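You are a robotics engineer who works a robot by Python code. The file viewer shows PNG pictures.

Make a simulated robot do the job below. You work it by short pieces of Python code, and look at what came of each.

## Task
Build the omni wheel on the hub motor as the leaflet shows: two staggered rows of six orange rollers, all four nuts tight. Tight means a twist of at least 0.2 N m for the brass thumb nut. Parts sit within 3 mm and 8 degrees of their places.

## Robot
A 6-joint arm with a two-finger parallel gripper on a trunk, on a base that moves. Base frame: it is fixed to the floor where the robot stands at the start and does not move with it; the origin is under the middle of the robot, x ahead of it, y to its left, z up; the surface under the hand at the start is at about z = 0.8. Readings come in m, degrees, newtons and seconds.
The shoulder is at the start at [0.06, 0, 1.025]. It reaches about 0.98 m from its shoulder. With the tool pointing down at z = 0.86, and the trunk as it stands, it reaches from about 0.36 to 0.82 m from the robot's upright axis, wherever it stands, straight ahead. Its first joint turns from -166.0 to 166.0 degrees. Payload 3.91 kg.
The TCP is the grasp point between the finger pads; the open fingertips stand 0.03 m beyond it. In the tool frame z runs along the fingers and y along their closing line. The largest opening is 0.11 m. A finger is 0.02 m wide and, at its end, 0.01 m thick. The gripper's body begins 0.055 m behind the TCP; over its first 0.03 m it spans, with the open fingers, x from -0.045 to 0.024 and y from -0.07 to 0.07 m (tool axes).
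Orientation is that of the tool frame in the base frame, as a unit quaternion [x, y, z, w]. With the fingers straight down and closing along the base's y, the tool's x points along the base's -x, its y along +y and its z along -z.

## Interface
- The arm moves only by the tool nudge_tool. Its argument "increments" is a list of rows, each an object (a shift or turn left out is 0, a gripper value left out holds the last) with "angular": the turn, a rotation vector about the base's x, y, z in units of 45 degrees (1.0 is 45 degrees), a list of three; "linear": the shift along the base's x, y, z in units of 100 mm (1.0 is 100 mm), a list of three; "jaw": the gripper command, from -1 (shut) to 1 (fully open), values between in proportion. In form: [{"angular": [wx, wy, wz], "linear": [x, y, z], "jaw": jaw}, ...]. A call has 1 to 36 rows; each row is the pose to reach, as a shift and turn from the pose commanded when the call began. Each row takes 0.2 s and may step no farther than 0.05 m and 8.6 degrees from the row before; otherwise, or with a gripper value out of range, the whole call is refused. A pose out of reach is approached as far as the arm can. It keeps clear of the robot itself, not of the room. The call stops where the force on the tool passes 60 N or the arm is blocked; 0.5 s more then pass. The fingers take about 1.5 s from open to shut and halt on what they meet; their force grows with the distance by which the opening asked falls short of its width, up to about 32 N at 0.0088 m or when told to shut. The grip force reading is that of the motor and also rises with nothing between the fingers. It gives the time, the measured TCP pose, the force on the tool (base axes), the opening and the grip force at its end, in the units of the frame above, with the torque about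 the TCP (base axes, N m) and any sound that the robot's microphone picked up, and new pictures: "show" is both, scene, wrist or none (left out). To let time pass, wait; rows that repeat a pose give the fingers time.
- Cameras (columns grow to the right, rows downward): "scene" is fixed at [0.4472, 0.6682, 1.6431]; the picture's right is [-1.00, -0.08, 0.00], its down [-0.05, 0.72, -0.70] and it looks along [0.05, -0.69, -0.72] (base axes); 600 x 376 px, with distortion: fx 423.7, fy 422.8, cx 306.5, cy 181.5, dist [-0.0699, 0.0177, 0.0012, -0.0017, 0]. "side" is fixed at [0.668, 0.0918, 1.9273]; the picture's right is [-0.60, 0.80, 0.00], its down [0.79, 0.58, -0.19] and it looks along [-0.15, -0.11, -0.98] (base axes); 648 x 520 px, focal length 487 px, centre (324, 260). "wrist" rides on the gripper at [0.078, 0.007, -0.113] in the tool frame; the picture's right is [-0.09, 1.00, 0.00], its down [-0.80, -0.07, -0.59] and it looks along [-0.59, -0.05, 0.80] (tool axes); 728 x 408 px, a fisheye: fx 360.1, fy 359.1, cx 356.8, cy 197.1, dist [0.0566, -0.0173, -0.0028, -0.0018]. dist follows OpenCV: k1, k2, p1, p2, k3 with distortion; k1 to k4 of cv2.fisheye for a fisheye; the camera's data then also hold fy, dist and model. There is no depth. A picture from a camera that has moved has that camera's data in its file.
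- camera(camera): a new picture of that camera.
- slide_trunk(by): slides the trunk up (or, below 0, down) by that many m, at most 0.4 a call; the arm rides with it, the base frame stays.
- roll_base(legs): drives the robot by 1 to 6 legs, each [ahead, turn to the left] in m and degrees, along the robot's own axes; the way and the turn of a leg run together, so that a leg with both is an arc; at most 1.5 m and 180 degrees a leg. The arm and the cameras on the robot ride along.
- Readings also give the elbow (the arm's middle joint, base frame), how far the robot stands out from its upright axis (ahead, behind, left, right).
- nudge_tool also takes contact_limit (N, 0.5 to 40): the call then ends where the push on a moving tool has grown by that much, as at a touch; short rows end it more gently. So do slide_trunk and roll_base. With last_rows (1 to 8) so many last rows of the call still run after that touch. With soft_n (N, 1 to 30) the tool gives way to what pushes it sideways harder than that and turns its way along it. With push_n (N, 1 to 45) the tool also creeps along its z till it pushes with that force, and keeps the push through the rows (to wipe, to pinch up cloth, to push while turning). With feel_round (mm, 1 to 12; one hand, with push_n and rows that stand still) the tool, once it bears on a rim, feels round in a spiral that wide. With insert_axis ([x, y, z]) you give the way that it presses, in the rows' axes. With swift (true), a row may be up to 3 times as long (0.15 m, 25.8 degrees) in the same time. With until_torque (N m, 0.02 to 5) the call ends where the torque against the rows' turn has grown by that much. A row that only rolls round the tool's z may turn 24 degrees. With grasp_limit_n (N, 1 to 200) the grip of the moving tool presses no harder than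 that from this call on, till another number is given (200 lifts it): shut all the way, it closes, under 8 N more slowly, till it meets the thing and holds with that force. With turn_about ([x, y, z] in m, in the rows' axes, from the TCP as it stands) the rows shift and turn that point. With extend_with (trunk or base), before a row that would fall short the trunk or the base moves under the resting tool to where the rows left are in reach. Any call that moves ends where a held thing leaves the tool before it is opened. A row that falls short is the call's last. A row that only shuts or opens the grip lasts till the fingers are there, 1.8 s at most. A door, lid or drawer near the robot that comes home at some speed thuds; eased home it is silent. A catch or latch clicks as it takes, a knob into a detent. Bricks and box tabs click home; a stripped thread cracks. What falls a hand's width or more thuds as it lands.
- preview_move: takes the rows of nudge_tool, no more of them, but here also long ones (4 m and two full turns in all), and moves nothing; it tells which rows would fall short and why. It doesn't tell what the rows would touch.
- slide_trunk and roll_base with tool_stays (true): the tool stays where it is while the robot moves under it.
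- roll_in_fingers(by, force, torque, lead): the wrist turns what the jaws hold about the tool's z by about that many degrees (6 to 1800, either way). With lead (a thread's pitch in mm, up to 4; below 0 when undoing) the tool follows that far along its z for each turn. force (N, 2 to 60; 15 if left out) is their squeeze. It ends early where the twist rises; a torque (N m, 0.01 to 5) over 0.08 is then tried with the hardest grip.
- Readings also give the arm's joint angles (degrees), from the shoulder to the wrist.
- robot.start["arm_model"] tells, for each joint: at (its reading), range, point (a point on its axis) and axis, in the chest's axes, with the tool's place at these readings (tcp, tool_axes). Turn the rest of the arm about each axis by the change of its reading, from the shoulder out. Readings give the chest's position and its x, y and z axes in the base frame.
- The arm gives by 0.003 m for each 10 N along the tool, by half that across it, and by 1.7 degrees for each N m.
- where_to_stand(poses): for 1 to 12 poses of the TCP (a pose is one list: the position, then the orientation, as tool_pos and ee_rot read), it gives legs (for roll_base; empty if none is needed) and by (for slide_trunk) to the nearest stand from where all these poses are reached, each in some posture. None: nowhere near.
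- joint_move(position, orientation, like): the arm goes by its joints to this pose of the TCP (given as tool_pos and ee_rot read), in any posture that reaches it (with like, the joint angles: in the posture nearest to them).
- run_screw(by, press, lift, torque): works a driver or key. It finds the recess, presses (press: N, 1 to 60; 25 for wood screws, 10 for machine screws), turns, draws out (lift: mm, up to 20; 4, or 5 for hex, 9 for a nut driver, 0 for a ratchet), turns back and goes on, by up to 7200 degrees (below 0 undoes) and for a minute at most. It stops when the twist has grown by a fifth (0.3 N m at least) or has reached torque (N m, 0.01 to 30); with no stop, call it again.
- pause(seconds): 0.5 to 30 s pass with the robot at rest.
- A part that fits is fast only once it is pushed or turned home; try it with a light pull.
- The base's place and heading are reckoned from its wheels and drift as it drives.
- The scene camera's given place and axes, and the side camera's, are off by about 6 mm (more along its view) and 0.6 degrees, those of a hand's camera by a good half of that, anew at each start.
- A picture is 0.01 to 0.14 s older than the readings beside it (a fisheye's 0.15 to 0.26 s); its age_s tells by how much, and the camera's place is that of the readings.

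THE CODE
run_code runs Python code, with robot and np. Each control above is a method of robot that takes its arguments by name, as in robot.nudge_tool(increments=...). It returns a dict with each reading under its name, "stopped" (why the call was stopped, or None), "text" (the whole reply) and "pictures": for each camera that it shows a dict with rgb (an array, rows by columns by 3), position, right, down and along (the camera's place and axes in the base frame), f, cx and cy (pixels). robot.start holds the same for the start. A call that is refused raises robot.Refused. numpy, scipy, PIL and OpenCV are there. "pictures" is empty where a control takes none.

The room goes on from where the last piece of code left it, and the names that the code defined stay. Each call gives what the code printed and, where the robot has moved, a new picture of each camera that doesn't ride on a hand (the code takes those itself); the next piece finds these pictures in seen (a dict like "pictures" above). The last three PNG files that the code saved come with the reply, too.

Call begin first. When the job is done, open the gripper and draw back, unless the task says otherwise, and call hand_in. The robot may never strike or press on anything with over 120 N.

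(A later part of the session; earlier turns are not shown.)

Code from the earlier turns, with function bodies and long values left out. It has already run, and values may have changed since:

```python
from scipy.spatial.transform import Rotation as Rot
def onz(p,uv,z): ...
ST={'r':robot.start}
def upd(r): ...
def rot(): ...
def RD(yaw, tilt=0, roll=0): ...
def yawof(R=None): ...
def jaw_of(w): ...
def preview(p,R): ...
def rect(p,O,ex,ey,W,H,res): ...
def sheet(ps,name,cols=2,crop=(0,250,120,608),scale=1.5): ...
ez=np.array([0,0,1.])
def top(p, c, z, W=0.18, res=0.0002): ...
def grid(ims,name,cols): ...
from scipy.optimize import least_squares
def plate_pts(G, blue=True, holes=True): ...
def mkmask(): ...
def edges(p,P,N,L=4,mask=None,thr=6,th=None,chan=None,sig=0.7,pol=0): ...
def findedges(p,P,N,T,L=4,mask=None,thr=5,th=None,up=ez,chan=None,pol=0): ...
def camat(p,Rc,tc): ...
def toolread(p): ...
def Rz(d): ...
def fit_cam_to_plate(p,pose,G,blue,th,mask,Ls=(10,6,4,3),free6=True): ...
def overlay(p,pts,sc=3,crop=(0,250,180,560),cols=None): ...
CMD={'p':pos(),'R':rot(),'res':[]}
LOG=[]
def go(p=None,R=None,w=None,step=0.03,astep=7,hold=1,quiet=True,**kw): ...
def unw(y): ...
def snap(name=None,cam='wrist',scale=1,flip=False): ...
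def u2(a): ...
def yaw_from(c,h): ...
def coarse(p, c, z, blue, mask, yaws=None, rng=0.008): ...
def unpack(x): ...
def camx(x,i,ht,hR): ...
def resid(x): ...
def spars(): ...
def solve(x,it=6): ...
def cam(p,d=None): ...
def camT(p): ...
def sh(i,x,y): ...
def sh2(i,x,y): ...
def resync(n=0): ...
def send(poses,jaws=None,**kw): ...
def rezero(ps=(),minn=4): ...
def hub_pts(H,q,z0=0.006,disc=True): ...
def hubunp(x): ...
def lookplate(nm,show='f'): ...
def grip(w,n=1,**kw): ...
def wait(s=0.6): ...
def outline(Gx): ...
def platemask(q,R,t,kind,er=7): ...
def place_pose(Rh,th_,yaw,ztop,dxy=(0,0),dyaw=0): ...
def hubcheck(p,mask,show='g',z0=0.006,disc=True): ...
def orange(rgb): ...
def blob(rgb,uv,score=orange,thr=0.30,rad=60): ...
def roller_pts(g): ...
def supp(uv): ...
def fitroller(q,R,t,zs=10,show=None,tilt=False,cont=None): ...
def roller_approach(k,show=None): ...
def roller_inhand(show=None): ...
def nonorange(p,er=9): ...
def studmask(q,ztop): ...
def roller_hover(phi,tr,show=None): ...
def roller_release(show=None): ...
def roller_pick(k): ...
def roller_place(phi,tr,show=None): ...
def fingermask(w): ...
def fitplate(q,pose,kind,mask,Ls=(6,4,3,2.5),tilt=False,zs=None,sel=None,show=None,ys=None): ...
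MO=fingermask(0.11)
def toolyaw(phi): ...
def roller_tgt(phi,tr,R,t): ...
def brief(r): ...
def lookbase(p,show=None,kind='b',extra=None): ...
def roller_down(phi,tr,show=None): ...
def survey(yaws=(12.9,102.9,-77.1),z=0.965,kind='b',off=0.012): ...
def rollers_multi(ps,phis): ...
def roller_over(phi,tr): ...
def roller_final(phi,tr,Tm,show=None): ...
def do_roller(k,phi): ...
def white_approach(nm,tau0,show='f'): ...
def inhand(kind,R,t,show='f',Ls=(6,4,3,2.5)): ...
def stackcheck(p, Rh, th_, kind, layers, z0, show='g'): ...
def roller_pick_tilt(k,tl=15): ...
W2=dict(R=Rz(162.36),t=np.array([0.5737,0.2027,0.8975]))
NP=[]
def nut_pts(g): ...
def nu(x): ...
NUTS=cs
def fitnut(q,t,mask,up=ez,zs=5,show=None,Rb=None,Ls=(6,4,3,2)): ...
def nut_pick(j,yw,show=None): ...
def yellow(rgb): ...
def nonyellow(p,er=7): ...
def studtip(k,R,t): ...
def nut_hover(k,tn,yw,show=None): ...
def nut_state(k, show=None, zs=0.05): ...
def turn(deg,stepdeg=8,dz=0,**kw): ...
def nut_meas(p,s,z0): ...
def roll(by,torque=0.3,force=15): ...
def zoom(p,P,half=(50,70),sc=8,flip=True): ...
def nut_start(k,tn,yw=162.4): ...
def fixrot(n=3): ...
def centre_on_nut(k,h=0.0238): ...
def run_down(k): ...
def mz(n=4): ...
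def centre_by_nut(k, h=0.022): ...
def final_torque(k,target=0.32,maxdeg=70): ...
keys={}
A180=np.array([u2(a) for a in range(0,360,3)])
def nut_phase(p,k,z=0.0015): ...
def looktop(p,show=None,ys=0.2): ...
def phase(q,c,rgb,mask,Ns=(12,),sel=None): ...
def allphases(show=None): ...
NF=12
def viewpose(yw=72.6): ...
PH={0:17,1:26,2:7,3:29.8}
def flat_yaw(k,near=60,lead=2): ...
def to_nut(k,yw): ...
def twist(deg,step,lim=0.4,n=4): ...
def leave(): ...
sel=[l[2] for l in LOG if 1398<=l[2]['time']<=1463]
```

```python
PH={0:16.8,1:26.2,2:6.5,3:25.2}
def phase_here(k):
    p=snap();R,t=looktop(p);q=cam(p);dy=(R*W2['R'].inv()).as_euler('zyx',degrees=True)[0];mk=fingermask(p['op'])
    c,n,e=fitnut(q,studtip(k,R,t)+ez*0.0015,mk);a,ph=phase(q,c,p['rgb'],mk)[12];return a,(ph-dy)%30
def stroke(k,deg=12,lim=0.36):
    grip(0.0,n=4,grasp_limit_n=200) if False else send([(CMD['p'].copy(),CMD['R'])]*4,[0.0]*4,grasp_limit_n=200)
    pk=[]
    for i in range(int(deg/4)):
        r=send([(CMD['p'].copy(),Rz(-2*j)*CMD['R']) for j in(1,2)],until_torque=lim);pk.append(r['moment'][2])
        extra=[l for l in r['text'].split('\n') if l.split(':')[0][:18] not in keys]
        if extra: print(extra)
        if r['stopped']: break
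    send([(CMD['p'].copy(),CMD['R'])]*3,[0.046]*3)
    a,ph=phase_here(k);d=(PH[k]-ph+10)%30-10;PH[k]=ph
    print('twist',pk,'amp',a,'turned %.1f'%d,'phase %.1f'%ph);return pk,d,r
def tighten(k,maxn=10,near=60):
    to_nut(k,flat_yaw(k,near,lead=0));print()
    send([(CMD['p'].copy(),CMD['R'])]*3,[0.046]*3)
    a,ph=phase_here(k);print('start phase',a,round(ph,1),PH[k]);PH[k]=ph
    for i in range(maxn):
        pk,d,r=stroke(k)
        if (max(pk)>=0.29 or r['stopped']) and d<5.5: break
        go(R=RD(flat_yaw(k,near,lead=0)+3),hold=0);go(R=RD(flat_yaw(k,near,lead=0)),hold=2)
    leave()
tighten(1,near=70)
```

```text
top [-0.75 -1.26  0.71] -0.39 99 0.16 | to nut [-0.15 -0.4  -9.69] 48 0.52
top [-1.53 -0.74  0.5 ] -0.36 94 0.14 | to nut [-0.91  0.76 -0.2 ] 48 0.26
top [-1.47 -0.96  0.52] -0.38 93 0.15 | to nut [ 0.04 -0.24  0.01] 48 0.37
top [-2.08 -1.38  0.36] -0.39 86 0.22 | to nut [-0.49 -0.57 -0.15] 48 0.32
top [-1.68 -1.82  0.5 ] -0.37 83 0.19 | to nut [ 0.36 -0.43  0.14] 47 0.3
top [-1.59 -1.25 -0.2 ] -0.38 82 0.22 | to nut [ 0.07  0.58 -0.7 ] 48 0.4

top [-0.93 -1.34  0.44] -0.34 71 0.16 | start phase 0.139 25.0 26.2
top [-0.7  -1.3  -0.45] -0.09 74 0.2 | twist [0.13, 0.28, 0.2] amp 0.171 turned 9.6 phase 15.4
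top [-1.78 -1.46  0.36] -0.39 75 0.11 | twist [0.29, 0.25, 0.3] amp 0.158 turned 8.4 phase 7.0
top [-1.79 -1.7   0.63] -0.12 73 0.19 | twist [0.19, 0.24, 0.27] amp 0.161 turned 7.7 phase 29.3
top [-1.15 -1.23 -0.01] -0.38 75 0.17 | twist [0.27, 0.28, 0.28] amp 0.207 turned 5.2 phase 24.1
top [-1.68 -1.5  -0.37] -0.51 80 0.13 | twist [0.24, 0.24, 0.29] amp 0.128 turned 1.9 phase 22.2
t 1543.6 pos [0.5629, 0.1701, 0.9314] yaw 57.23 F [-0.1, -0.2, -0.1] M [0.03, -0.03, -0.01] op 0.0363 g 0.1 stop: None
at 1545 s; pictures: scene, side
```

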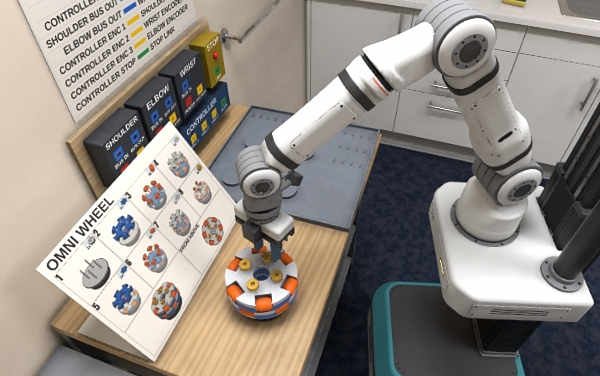

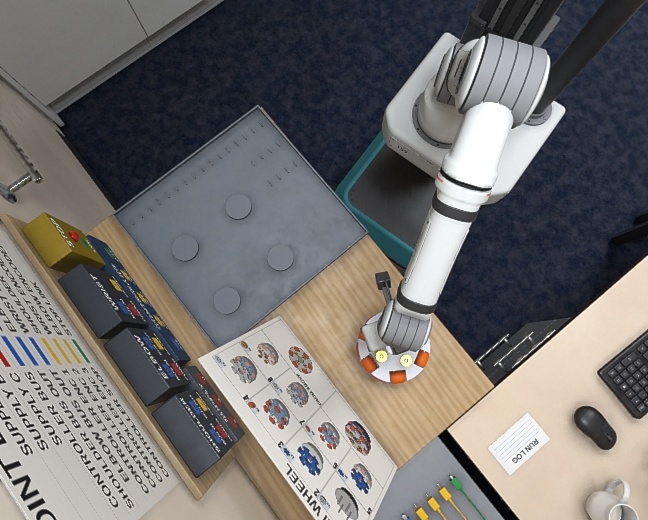

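```python
tighten(2,near=40)
tighten(0,near=70)
```

```text
top [-1.66 -1.59  0.79] -0.38 102 0.16 | to nut [-1.03 -0.77 -9.61] 48 0.39
top [-1.19 -2.1   1.22] -0.4 101 0.17 | to nut [ 0.52 -0.45  0.44] 48 0.34
top [-1.09 -1.6   0.83] -0.42 100 0.16 | to nut [ 0.15  0.52 -0.4 ] 48 0.41
top [-2.02 -1.75  0.51] -0.43 101 0.17 | to nut [-0.88  0.48 -0.71] 47 0.29
top [-2.02 -1.21 -0.04] -0.42 97 0.19 | to nut [ 0.08  0.49 -0.55] 48 0.29
top [-1.98 -1.73  0.77] -0.42 98 0.15 | to nut [-0.03 -0.52  0.81] 48 0.3

top [-1.42 -1.7   0.04] -0.4 97 0.18 | start phase 0.151 7.3 6.5
top [-1.51 -1.26  0.15] -0.35 106 0.17 | twist [0.1, 0.1, 0.1] amp 0.131 turned 13.1 phase 24.2
top [-1.99 -0.45  0.82] -0.77 100 0.17 | twist [0.18, 0.16, 0.12] amp 0.144 turned 10.1 phase 14.2
top [-1.38 -0.86  0.17] -0.26 85 0.15 | twist [0.15, 0.15, 0.2] amp 0.162 turned 11.4 phase 2.8
top [-1.4  -0.91  0.35] -0.49 99 0.2 | twist [0.17, 0.21, 0.19] amp 0.173 turned 11.7 phase 21.1
top [-2.39 -0.43  0.94] -1.02 93 0.21 | twist [0.29, 0.22, 0.24] amp 0.123 turned -0.0 phase 21.1
t 1586.1 pos [0.6076, 0.192, 0.9295] yaw 24.60 F [0.2, 0.3, -0.1] M [0.01, -0.02, 0.0] op 0.0356 g 0.0 stop: None
top [-1.21 -1.55 -0.2 ] -0.71 101 0.1 | to nut [ -0.73  -0.27 -10.6 ] 48 0.33
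top [-1.   -0.98 -0.81] -0.74 100 0.14 | to nut [ 0.46  0.78 -0.61] 47 0.3
top [-0.78 -1.34 -1.09] -0.72 99 0.14 | to nut [ 0.21 -0.52 -0.27] 47 0.29
top [-1.49 -0.65 -0.43] -0.71 93 0.15 | to nut [-0.49  0.35  0.39] 48 0.38
top [-1.02 -1.24 -0.18] -0.73 93 0.17 | to nut [ 0.39 -0.5   0.25] 46 0.34
top [-0.88 -0.83  0.31] -0.74 93 0.17 | to nut [0.2  0.38 0.49] 47 0.38

top [-1.13 -0.92 -0.12] -0.71 97 0.15 | start phase 0.126 19.6 16.8
top [-1.36 -1.15 -1.25] -0.61 97 0.12 | twist [0.1, 0.19, 0.21] amp 0.188 turned 11.5 phase 8.1
top [-1.37 -1.08 -0.86] -0.21 107 0.16 | twist [0.18, 0.29, 0.27] amp 0.108 turned 2.5 phase 5.6
t 1611.3 pos [0.5404, 0.2158, 0.9325] yaw 70.78 F [0.1, 0.0, -0.2] M [0.01, 0.0, -0.02] op 0.0362 g 0.0 stop: None
at 1613 s; pictures: scene, side
```

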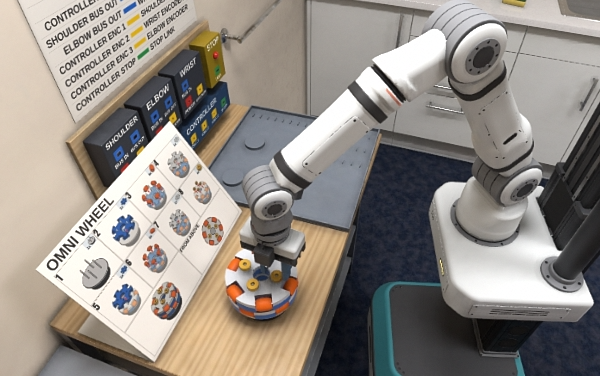

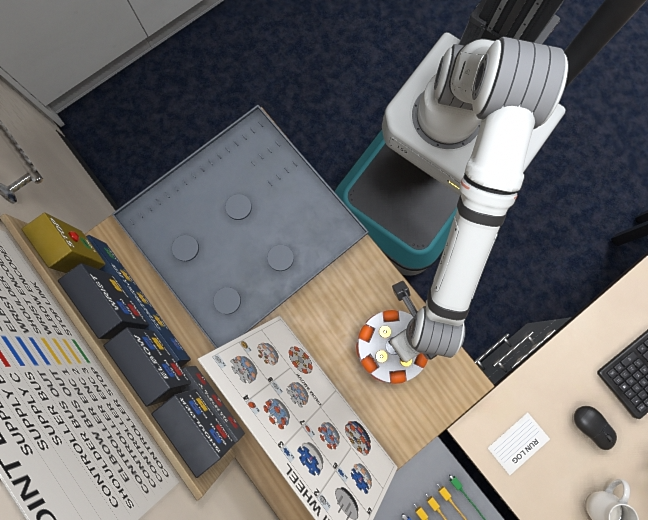

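```python
import io,contextlib
def quiet(fn,*a,**k):
    with contextlib.redirect_stdout(io.StringIO()): return fn(*a,**k)
def tighten2(k,maxn=8,near=60):
    quiet(to_nut,k,flat_yaw(k,near,lead=0))
    send([(CMD['p'].copy(),CMD['R'])]*3,[0.046]*3)
    a,ph=quiet(phase_here,k);print('nut',k,'start phase',round(ph,1),'was',round(PH[k],1));PH[k]=ph;good=0
    for i in range(maxn):
        pk,d,r=stroke(k)
        good=good+1 if (max(pk)>=0.26 or r['stopped']) and d<4 else 0
        if good==2: break
        go(R=RD(flat_yaw(k,near,lead=0)+3),hold=0);go(R=RD(flat_yaw(k,near,lead=0)),hold=2)
    quiet(leave)
go([*CMD['p'][:2],0.965],hold=1);fixrot()
viewpose();o=allphases()
for k in range(4): PH[k]=float(o[k][1])
tighten2(3,near=70);tighten2(1,near=70)
```

```text
rot fix [ 0.02 -0.1   0.14]
top [-1.61 -1.44  0.66] -0.61 110 0.13 | [(0.089, np.float64(2.9)), (0.128, np.float64(22.4)), (0.179, np.float64(21.5)), (0.137, np.float64(24.0))]
nut 3 start phase 25.2 was 24.0
top [-0.96 -1.13  0.04] -0.5 86 0.17 | twist [0.29, 0.37, 0.17] amp 0.159 turned 3.3 phase 21.9
top [-1.15 -1.22  0.62] -0.69 89 0.15 | twist [0.25, 0.33, 0.25] amp 0.127 turned 4.1 phase 17.8
top [-1.51 -1.43  0.04] -0.6 95 0.17 | twist [0.23, 0.28, 0.22] amp 0.131 turned 2.0 phase 15.8
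top [-0.77 -1.05  0.35] -0.92 94 0.16 | twist [0.22, 0.26, 0.25] amp 0.157 turned 2.1 phase 13.7
nut 1 start phase 22.0 was 22.4
top [-1.39 -1.12 -0.2 ] -0.77 81 0.17 | twist [0.24, 0.28, 0.36] amp 0.137 turned 5.9 phase 16.1
top [-1.68 -1.14  0.15] -0.68 75 0.11 | twist [0.2, 0.28, 0.31] amp 0.134 turned 1.5 phase 14.6
top [-1.65 -1.24 -0.63] -0.87 75 0.13 | twist [0.17, 0.29, 0.29] amp 0.168 turned 2.2 phase 12.4
at 1680 s; pictures: scene, side
```

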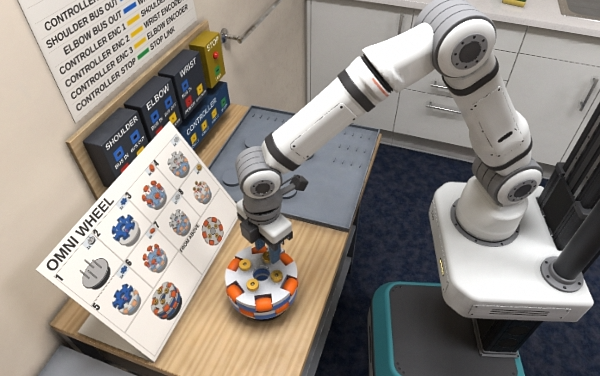

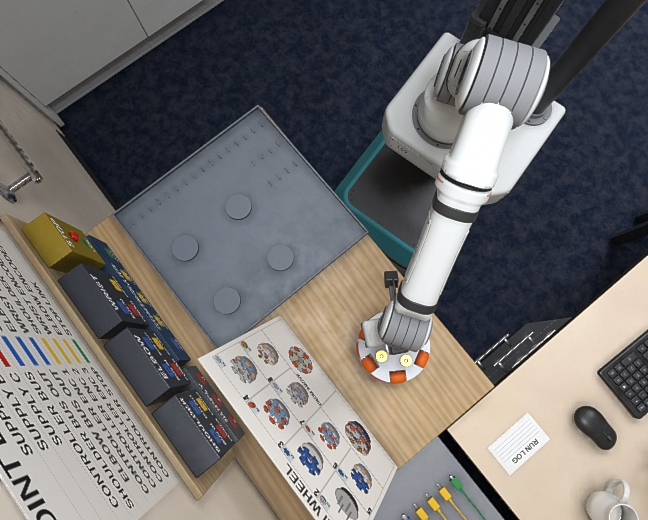

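```python
tighten2(2,near=70);tighten2(0,near=70)
viewpose();o=allphases();print(PH)
```

```text
nut 2 start phase 22.7 was 21.5
top [-1.53 -1.49  0.97] -0.68 98 0.14 | twist [0.27, 0.32, 0.24] amp 0.112 turned 2.1 phase 20.6
top [-1.63 -1.55  1.27] -0.77 98 0.13 | twist [0.24, 0.25, 0.25] amp 0.126 turned -0.2 phase 20.8
top [-1.49 -1.46  0.82] -0.69 98 0.15 | twist [0.24, 0.27, 0.27] amp 0.121 turned -1.9 phase 22.7
top [-1.5  -1.45  0.09] -0.96 98 0.15 | twist [0.18, 0.29, 0.26] amp 0.162 turned 0.9 phase 21.8
nut 0 start phase 6.5 was 2.9
top [-1.1  -1.52  0.51] -0.86 106 0.15 | twist [0.29, 0.26, 0.24] amp 0.162 turned 0.6 phase 5.9
top [-1.07 -0.37 -0.79] -0.91 104 0.16 | twist [0.2, 0.28, 0.28] amp 0.124 turned 1.0 phase 4.8
top [-1.36 -1.33 -0.48] -0.86 110 0.16 | [(0.128, np.float64(3.7)), (0.14, np.float64(12.8)), (0.114, np.float64(22.3)), (0.133, np.float64(14.2))]
{0: np.float64(4.8142497033069755), 1: np.float64(12.370682223371688), 2: np.float64(21.763982727849307), 3: np.float64(13.71924895624611)}
at 1743 s; pictures: scene, side
```

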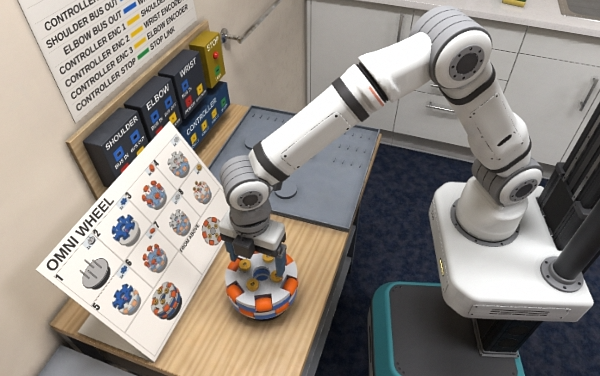

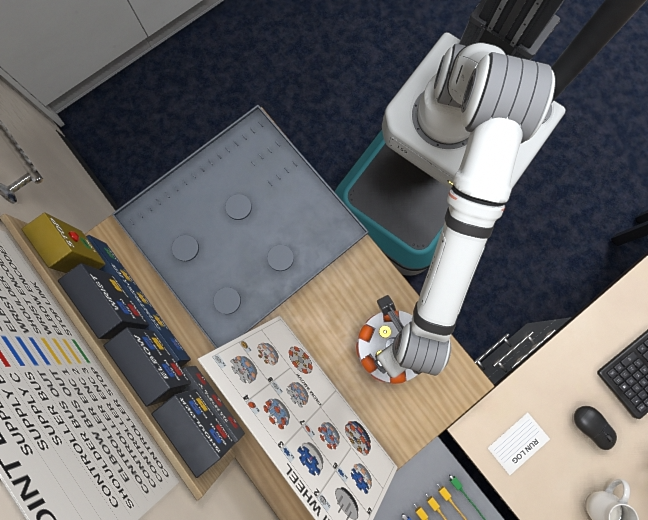

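```python
import inspect
print(CMD)
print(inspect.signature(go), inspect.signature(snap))
r=robot.camera(camera='wrist')
from PIL import Image
im=Image.fromarray(r['pictures']['wrist']['rgb']); im=im.resize((im.width*2,im.height*2),Image.LANCZOS); im.save('final_wrist.png')
print(r['text'])
```

```text
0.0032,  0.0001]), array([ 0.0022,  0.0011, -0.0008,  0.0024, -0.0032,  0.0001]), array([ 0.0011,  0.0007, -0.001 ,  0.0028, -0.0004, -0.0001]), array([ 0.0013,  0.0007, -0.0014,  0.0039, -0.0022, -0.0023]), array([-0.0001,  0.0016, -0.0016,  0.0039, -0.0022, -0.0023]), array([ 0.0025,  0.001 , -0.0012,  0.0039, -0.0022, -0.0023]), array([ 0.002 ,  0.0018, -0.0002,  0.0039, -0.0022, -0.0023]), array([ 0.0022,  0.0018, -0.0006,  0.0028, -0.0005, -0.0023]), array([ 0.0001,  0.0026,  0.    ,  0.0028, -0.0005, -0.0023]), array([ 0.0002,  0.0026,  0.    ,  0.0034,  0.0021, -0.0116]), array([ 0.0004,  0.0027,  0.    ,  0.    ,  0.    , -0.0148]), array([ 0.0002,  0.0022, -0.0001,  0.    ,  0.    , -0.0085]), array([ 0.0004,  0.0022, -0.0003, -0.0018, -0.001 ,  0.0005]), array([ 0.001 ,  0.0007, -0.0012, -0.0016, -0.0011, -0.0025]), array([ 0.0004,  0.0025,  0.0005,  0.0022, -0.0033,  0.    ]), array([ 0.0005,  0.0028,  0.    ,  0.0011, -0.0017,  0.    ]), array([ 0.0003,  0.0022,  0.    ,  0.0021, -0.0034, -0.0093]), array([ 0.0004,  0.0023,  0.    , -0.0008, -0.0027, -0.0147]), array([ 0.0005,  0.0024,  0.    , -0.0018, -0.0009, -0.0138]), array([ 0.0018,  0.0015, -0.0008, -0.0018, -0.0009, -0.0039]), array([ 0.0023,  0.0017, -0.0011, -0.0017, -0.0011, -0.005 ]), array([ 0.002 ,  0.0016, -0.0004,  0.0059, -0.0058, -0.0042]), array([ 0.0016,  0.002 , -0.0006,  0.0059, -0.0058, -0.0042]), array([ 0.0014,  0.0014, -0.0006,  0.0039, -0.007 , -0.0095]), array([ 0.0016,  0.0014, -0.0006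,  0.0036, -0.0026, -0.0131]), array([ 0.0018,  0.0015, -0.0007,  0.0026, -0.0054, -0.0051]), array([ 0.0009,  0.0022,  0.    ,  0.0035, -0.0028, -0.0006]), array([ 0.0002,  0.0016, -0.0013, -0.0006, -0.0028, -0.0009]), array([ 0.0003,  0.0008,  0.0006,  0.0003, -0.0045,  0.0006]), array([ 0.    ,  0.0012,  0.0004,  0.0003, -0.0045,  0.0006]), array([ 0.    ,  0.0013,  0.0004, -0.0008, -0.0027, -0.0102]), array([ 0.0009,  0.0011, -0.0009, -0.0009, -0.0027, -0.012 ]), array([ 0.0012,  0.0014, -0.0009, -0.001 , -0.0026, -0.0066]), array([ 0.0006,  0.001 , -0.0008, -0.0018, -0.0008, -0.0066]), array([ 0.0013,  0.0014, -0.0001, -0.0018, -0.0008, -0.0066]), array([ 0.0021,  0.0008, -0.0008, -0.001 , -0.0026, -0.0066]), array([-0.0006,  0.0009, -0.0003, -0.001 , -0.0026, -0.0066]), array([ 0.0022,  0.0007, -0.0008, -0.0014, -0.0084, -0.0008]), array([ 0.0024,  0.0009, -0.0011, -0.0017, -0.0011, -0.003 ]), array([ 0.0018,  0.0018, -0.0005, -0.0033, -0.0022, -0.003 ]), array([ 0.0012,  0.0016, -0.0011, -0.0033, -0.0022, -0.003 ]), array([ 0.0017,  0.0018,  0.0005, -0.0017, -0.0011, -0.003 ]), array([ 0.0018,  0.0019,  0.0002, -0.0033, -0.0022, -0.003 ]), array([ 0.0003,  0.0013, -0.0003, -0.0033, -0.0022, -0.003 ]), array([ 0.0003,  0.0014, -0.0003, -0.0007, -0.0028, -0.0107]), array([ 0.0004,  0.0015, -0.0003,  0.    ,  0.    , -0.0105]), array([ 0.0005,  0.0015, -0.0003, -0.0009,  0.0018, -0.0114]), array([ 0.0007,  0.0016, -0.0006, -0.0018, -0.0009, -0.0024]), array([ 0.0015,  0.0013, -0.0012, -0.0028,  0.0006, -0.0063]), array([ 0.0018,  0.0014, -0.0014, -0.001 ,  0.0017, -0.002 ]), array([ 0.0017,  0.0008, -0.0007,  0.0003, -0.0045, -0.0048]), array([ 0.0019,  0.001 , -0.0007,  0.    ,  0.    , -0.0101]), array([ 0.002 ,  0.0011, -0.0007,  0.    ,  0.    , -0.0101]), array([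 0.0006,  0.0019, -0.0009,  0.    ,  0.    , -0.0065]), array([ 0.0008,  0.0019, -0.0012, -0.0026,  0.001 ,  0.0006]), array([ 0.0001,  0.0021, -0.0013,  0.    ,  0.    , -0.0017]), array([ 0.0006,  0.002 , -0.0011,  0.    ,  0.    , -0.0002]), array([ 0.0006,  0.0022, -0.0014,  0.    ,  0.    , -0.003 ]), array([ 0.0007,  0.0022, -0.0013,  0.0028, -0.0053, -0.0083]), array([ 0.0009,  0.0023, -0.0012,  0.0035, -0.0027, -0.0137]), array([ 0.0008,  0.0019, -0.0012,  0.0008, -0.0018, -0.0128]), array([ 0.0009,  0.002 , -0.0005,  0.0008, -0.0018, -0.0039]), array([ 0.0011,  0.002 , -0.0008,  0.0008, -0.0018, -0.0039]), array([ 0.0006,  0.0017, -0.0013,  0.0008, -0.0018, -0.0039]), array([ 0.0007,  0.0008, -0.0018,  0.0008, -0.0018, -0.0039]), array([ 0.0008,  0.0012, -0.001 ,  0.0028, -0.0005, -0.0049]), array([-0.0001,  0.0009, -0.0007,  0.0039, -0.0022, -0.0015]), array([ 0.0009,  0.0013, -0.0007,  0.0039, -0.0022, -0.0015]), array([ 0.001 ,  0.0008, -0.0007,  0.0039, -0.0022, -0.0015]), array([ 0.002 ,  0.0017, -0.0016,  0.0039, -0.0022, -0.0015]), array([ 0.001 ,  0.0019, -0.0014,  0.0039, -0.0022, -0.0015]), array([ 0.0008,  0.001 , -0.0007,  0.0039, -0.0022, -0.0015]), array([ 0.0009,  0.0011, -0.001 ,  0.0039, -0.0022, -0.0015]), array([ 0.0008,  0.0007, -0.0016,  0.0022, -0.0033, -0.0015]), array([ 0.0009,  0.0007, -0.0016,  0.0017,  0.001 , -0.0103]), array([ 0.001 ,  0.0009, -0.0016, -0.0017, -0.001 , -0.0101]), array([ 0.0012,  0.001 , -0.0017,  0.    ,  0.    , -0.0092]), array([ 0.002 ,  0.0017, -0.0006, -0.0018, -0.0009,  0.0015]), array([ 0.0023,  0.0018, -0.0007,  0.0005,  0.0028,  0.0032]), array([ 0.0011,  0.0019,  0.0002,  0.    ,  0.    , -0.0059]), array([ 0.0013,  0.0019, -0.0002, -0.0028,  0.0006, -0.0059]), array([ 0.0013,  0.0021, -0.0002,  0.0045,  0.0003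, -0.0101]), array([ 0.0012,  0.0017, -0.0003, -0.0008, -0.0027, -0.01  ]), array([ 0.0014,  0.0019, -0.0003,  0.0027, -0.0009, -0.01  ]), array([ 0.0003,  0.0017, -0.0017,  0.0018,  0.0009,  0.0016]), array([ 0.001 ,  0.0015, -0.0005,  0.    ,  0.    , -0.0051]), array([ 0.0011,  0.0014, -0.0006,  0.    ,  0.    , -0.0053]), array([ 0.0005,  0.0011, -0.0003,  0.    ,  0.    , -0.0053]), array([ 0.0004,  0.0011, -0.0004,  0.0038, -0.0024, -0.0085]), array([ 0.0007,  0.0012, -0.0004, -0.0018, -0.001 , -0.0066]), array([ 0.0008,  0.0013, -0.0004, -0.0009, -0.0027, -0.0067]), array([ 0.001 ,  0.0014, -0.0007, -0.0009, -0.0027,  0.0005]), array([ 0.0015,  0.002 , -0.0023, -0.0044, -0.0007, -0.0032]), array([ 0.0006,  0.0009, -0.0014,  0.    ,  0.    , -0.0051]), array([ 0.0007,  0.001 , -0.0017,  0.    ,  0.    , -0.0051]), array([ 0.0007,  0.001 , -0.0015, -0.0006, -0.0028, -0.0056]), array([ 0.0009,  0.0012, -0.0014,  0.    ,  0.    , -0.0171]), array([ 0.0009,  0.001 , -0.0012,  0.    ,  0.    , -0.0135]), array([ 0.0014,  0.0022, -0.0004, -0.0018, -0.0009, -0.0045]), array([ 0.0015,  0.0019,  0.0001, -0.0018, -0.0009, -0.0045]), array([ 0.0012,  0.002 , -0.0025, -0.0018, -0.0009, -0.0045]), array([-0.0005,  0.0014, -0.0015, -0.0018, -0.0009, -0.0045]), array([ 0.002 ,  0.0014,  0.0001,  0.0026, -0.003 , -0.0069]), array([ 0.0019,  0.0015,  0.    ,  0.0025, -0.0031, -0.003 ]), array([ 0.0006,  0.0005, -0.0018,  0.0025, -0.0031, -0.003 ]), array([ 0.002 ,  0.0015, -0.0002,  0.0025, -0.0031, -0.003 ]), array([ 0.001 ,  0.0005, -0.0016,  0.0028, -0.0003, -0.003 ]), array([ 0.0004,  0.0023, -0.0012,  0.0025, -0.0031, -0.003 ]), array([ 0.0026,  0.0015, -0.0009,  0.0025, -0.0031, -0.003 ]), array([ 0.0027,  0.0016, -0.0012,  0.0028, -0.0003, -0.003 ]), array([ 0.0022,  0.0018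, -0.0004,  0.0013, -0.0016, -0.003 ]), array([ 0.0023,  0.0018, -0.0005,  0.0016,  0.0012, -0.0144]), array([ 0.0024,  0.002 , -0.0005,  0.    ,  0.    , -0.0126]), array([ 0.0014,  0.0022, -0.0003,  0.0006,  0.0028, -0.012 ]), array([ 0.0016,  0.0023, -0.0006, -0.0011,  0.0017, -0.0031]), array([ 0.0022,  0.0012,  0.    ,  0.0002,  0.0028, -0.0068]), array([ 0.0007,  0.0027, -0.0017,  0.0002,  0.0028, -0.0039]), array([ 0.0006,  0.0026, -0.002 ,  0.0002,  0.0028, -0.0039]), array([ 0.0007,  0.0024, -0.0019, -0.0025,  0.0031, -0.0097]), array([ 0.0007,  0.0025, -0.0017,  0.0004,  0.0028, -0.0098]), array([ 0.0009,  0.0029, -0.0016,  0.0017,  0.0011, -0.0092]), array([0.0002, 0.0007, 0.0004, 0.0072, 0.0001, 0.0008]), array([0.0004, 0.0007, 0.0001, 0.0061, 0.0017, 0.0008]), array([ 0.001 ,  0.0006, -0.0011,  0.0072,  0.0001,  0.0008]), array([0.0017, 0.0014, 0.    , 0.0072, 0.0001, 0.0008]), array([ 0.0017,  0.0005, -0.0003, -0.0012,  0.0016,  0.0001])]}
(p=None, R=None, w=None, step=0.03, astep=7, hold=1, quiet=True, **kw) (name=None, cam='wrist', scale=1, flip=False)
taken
at 1743 s; pictures: final_wrist.png
```

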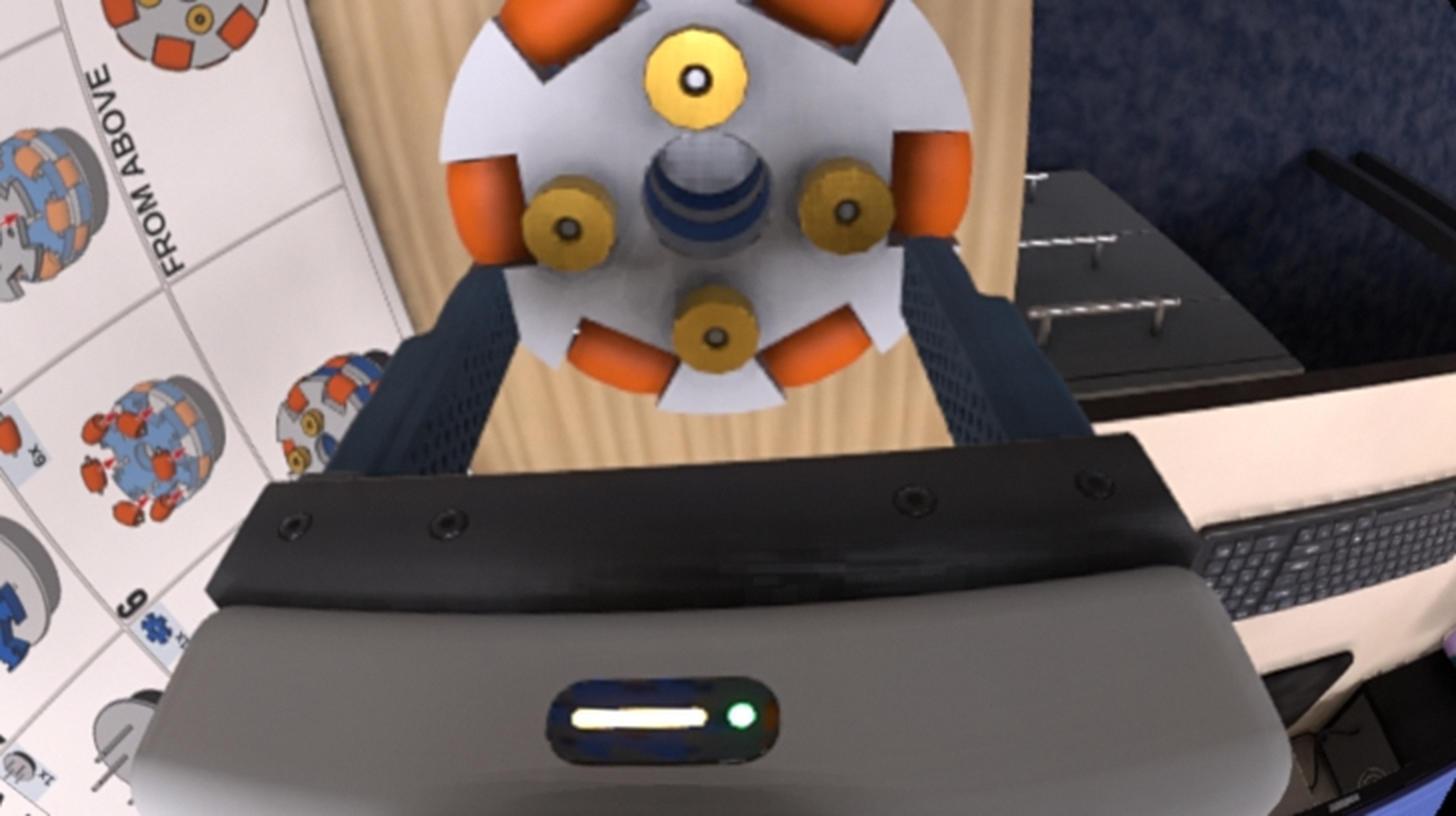

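```python
print(CMD['p'])
r=go([*CMD['p'][:2],1.02])
Rv2=RD(72,58)
r=go([0.512,0.128,1.02],Rv2)
print(r['stopped'], r['tool_pos'])
r=go([0.512,0.128,0.99],Rv2)
print(r['stopped'], r['tool_pos'])
snap('final_side0.png',scale=2)
```

```text
[0.5752 0.2075 0.965 ]
None [0.5142, 0.1291, 1.0194]
None [0.5136, 0.128, 0.9891]
at 1747 s; pictures: scene, side, final_side0.png.png
```

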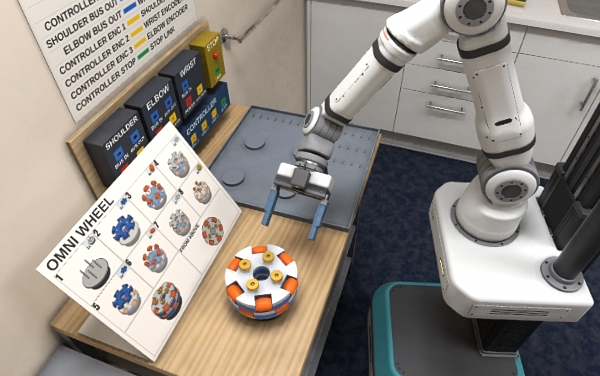

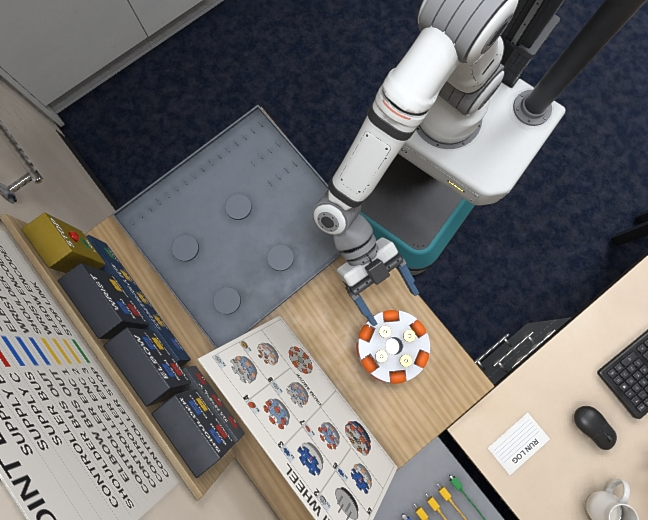

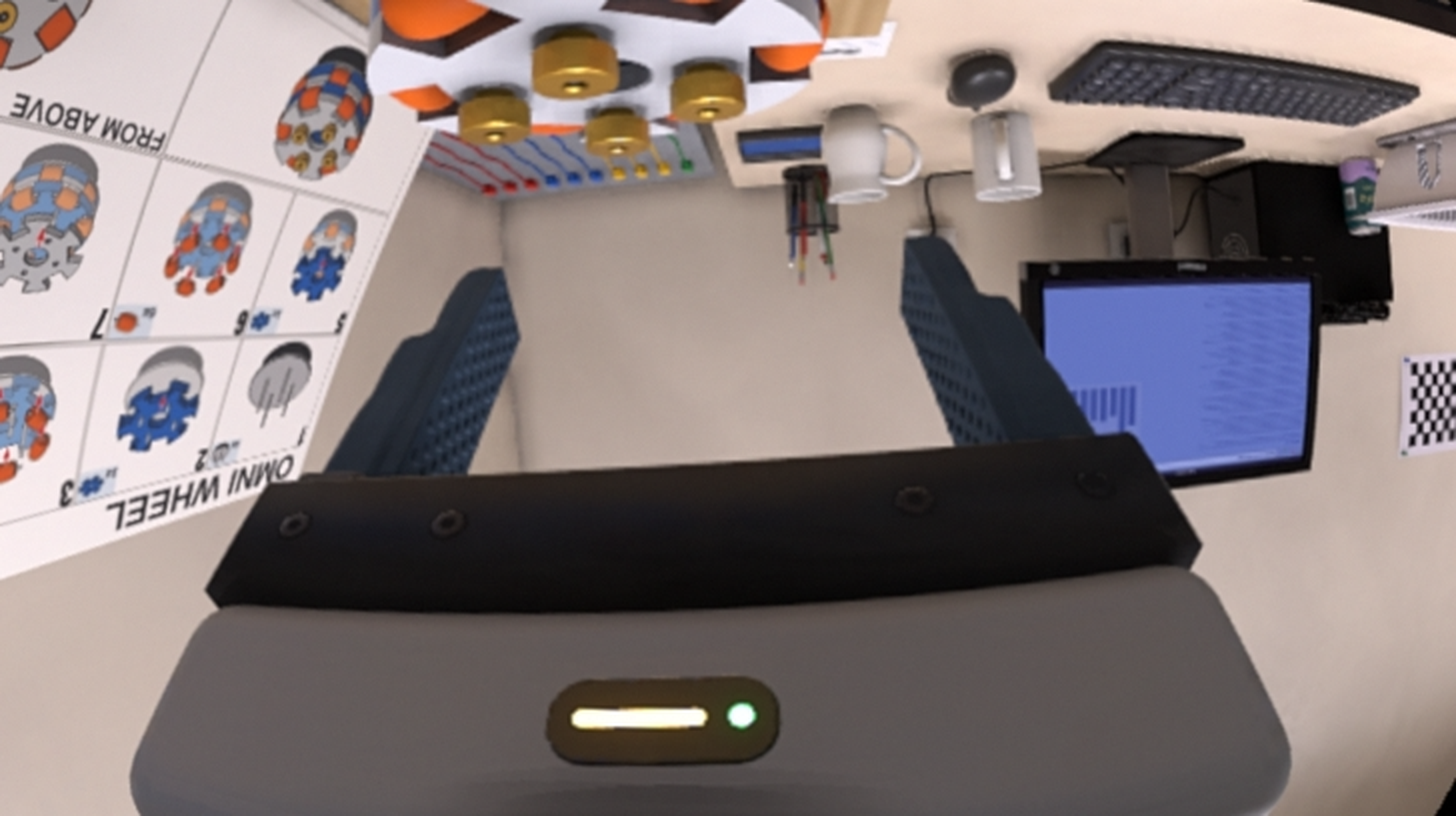

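```python
r=go([0.512,0.128,0.946],Rv2,contact_limit=4)
print(r['stopped'], r['tool_pos'])
r=robot.camera(camera='wrist')
im=Image.fromarray(r['pictures']['wrist']['rgb']).crop((150,0,450,140)).rotate(180)
im=im.resize((im.width*5,im.height*5),Image.LANCZOS); im.save('final_side1.png')
```

```text
None [0.5128, 0.1279, 0.9441]
at 1750 s; pictures: scene, side, final_side1.png
```

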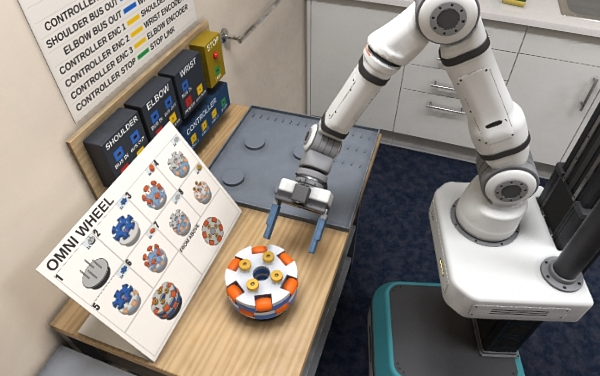

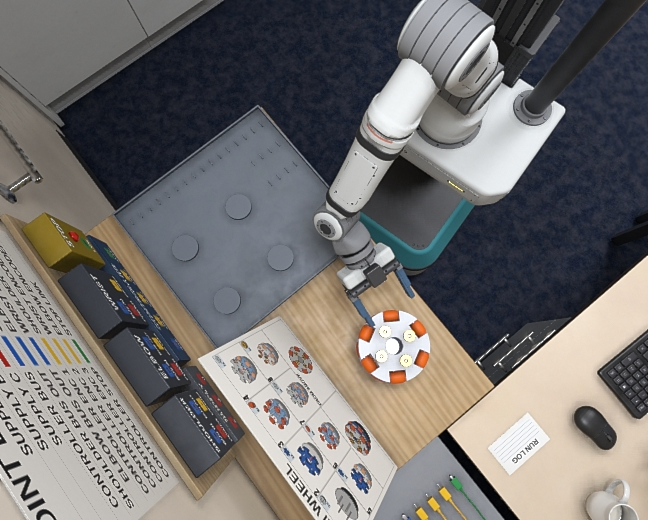

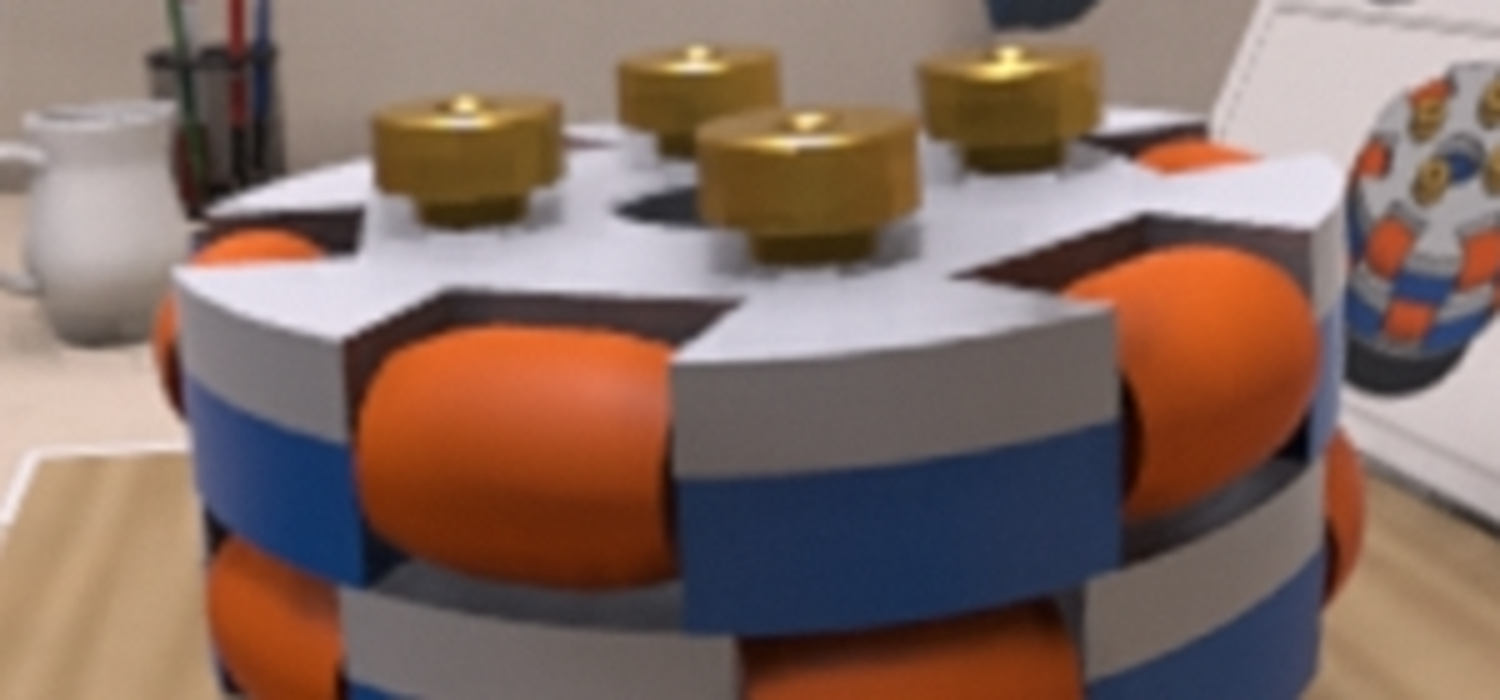

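```python
r=go([0.505,0.11,1.05],Rv2)
print(r['stopped'], r['tool_pos'])
r=go([0.42,-0.08,1.10],RD(20),w=0.11)
print(r['stopped'], r['tool_pos'])
r=robot.pause(seconds=2)
print(r['text'])
p=robot.camera(camera='scene')['pictures']['scene']['rgb']
im=Image.fromarray(p).crop((130,200,340,340)); im.resize((im.width*5,im.height*5),Image.LANCZOS).save('final_scene.png')
a=robot.start['pictures']
for c in ('scene','side'):
    if c in a:
        b=robot.camera(camera=c)['pictures'][c]['rgb']
        Image.fromarray(np.hstack([a[c]['rgb'],b])).save(f'cmp_{c}.png')
```

```text
None [0.5047, 0.1103, 1.0493]
None [0.4218, -0.079, 1.1001]
time: 1755.7
tool_pos: [0.422, -0.0788, 1.0999]
ee_rot: [-0.175, 0.985, -0.004, 0.0]
ft_force: [-0.1, 0.4, -0.2]
mean force: [-0.11, 0.1, -0.16]
moment: [0.01, -0.01, -0.01]
opening: 0.1102
grasp_force: 0.1
joint angles: [12.1, -2.8, 0.0, 117.7, -0.3, 65.0, -32.0]
elbow: [0.0774, -0.0053, 1.4239]
trunk travel left (down, up): [-0.45, 0.16]
robot x, y, heading: [0.0002, 0.0004, -0.0]
stands out: [0.47, 0.26, 0.263, 0.263]
chest position: [0.0005, -0.0002, 1.0251]
chest axes: [[1.0, 0.0001, -0.0001], [-0.0001, 1.0, 0.0], [0.0001, 0.0, 1.0]]
at 1756 s; pictures: scene, side, final_scene.png, cmp_scene.png, cmp_side.png
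```

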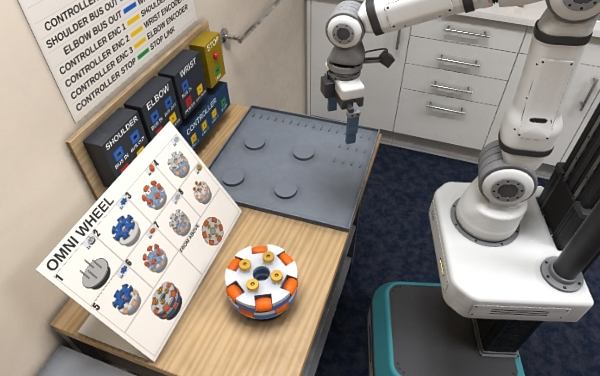

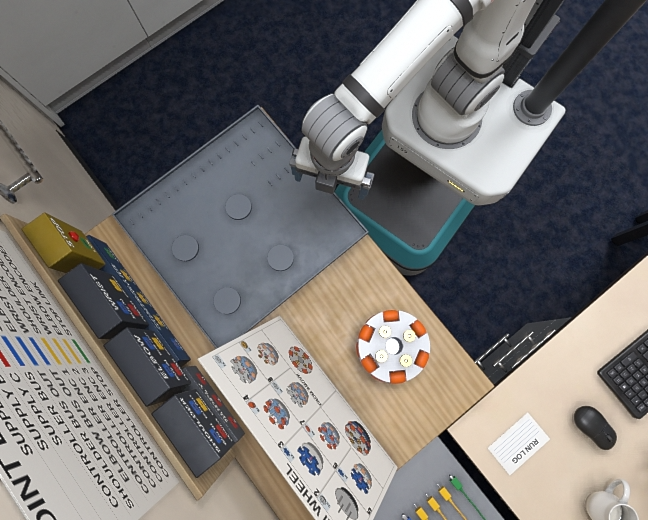

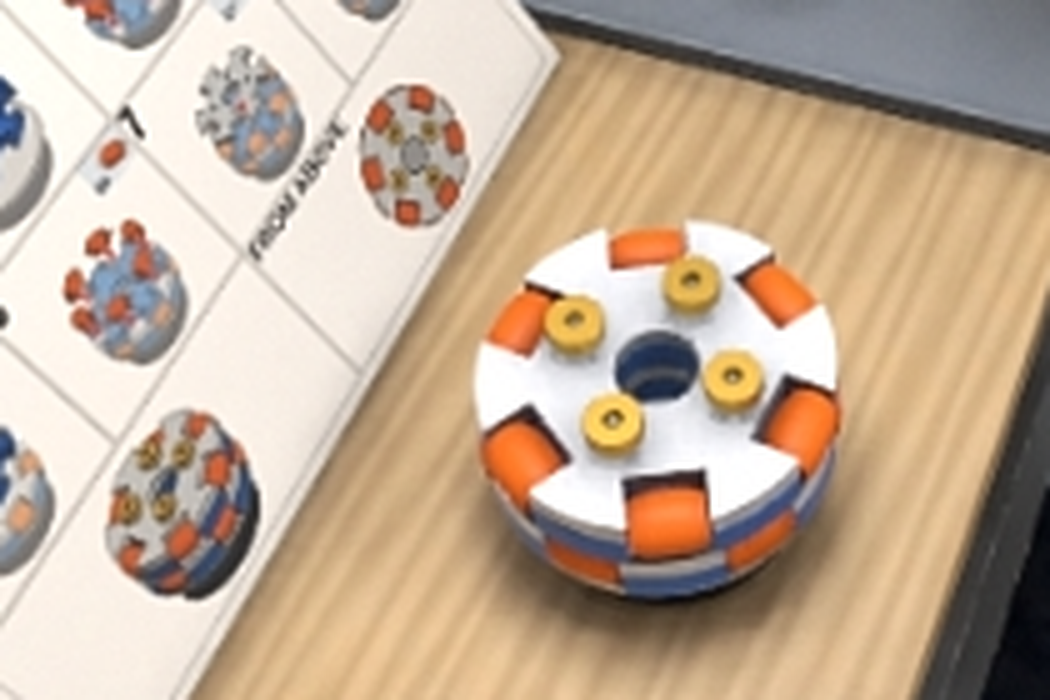

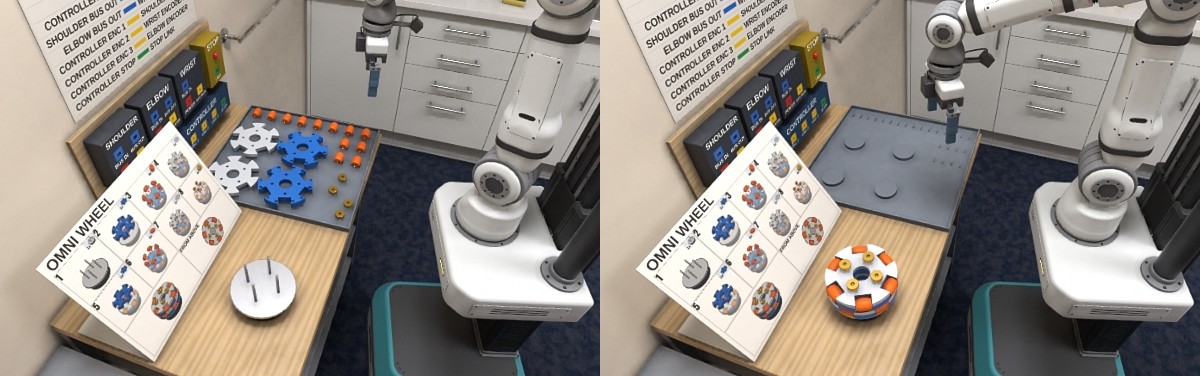

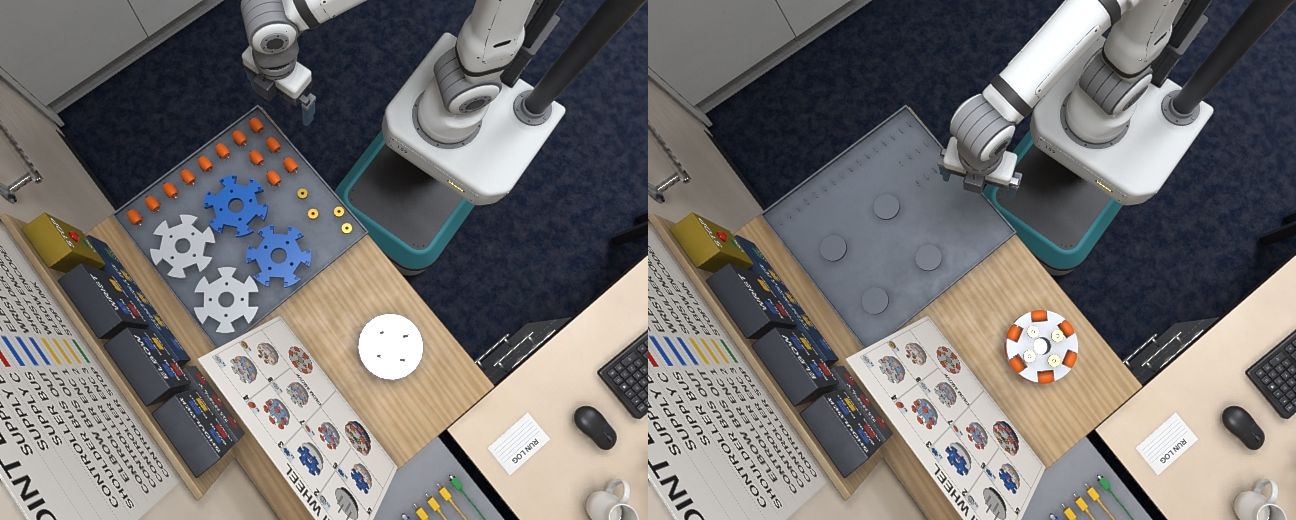

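Request:
hand_in()

```text
Handed in.
```

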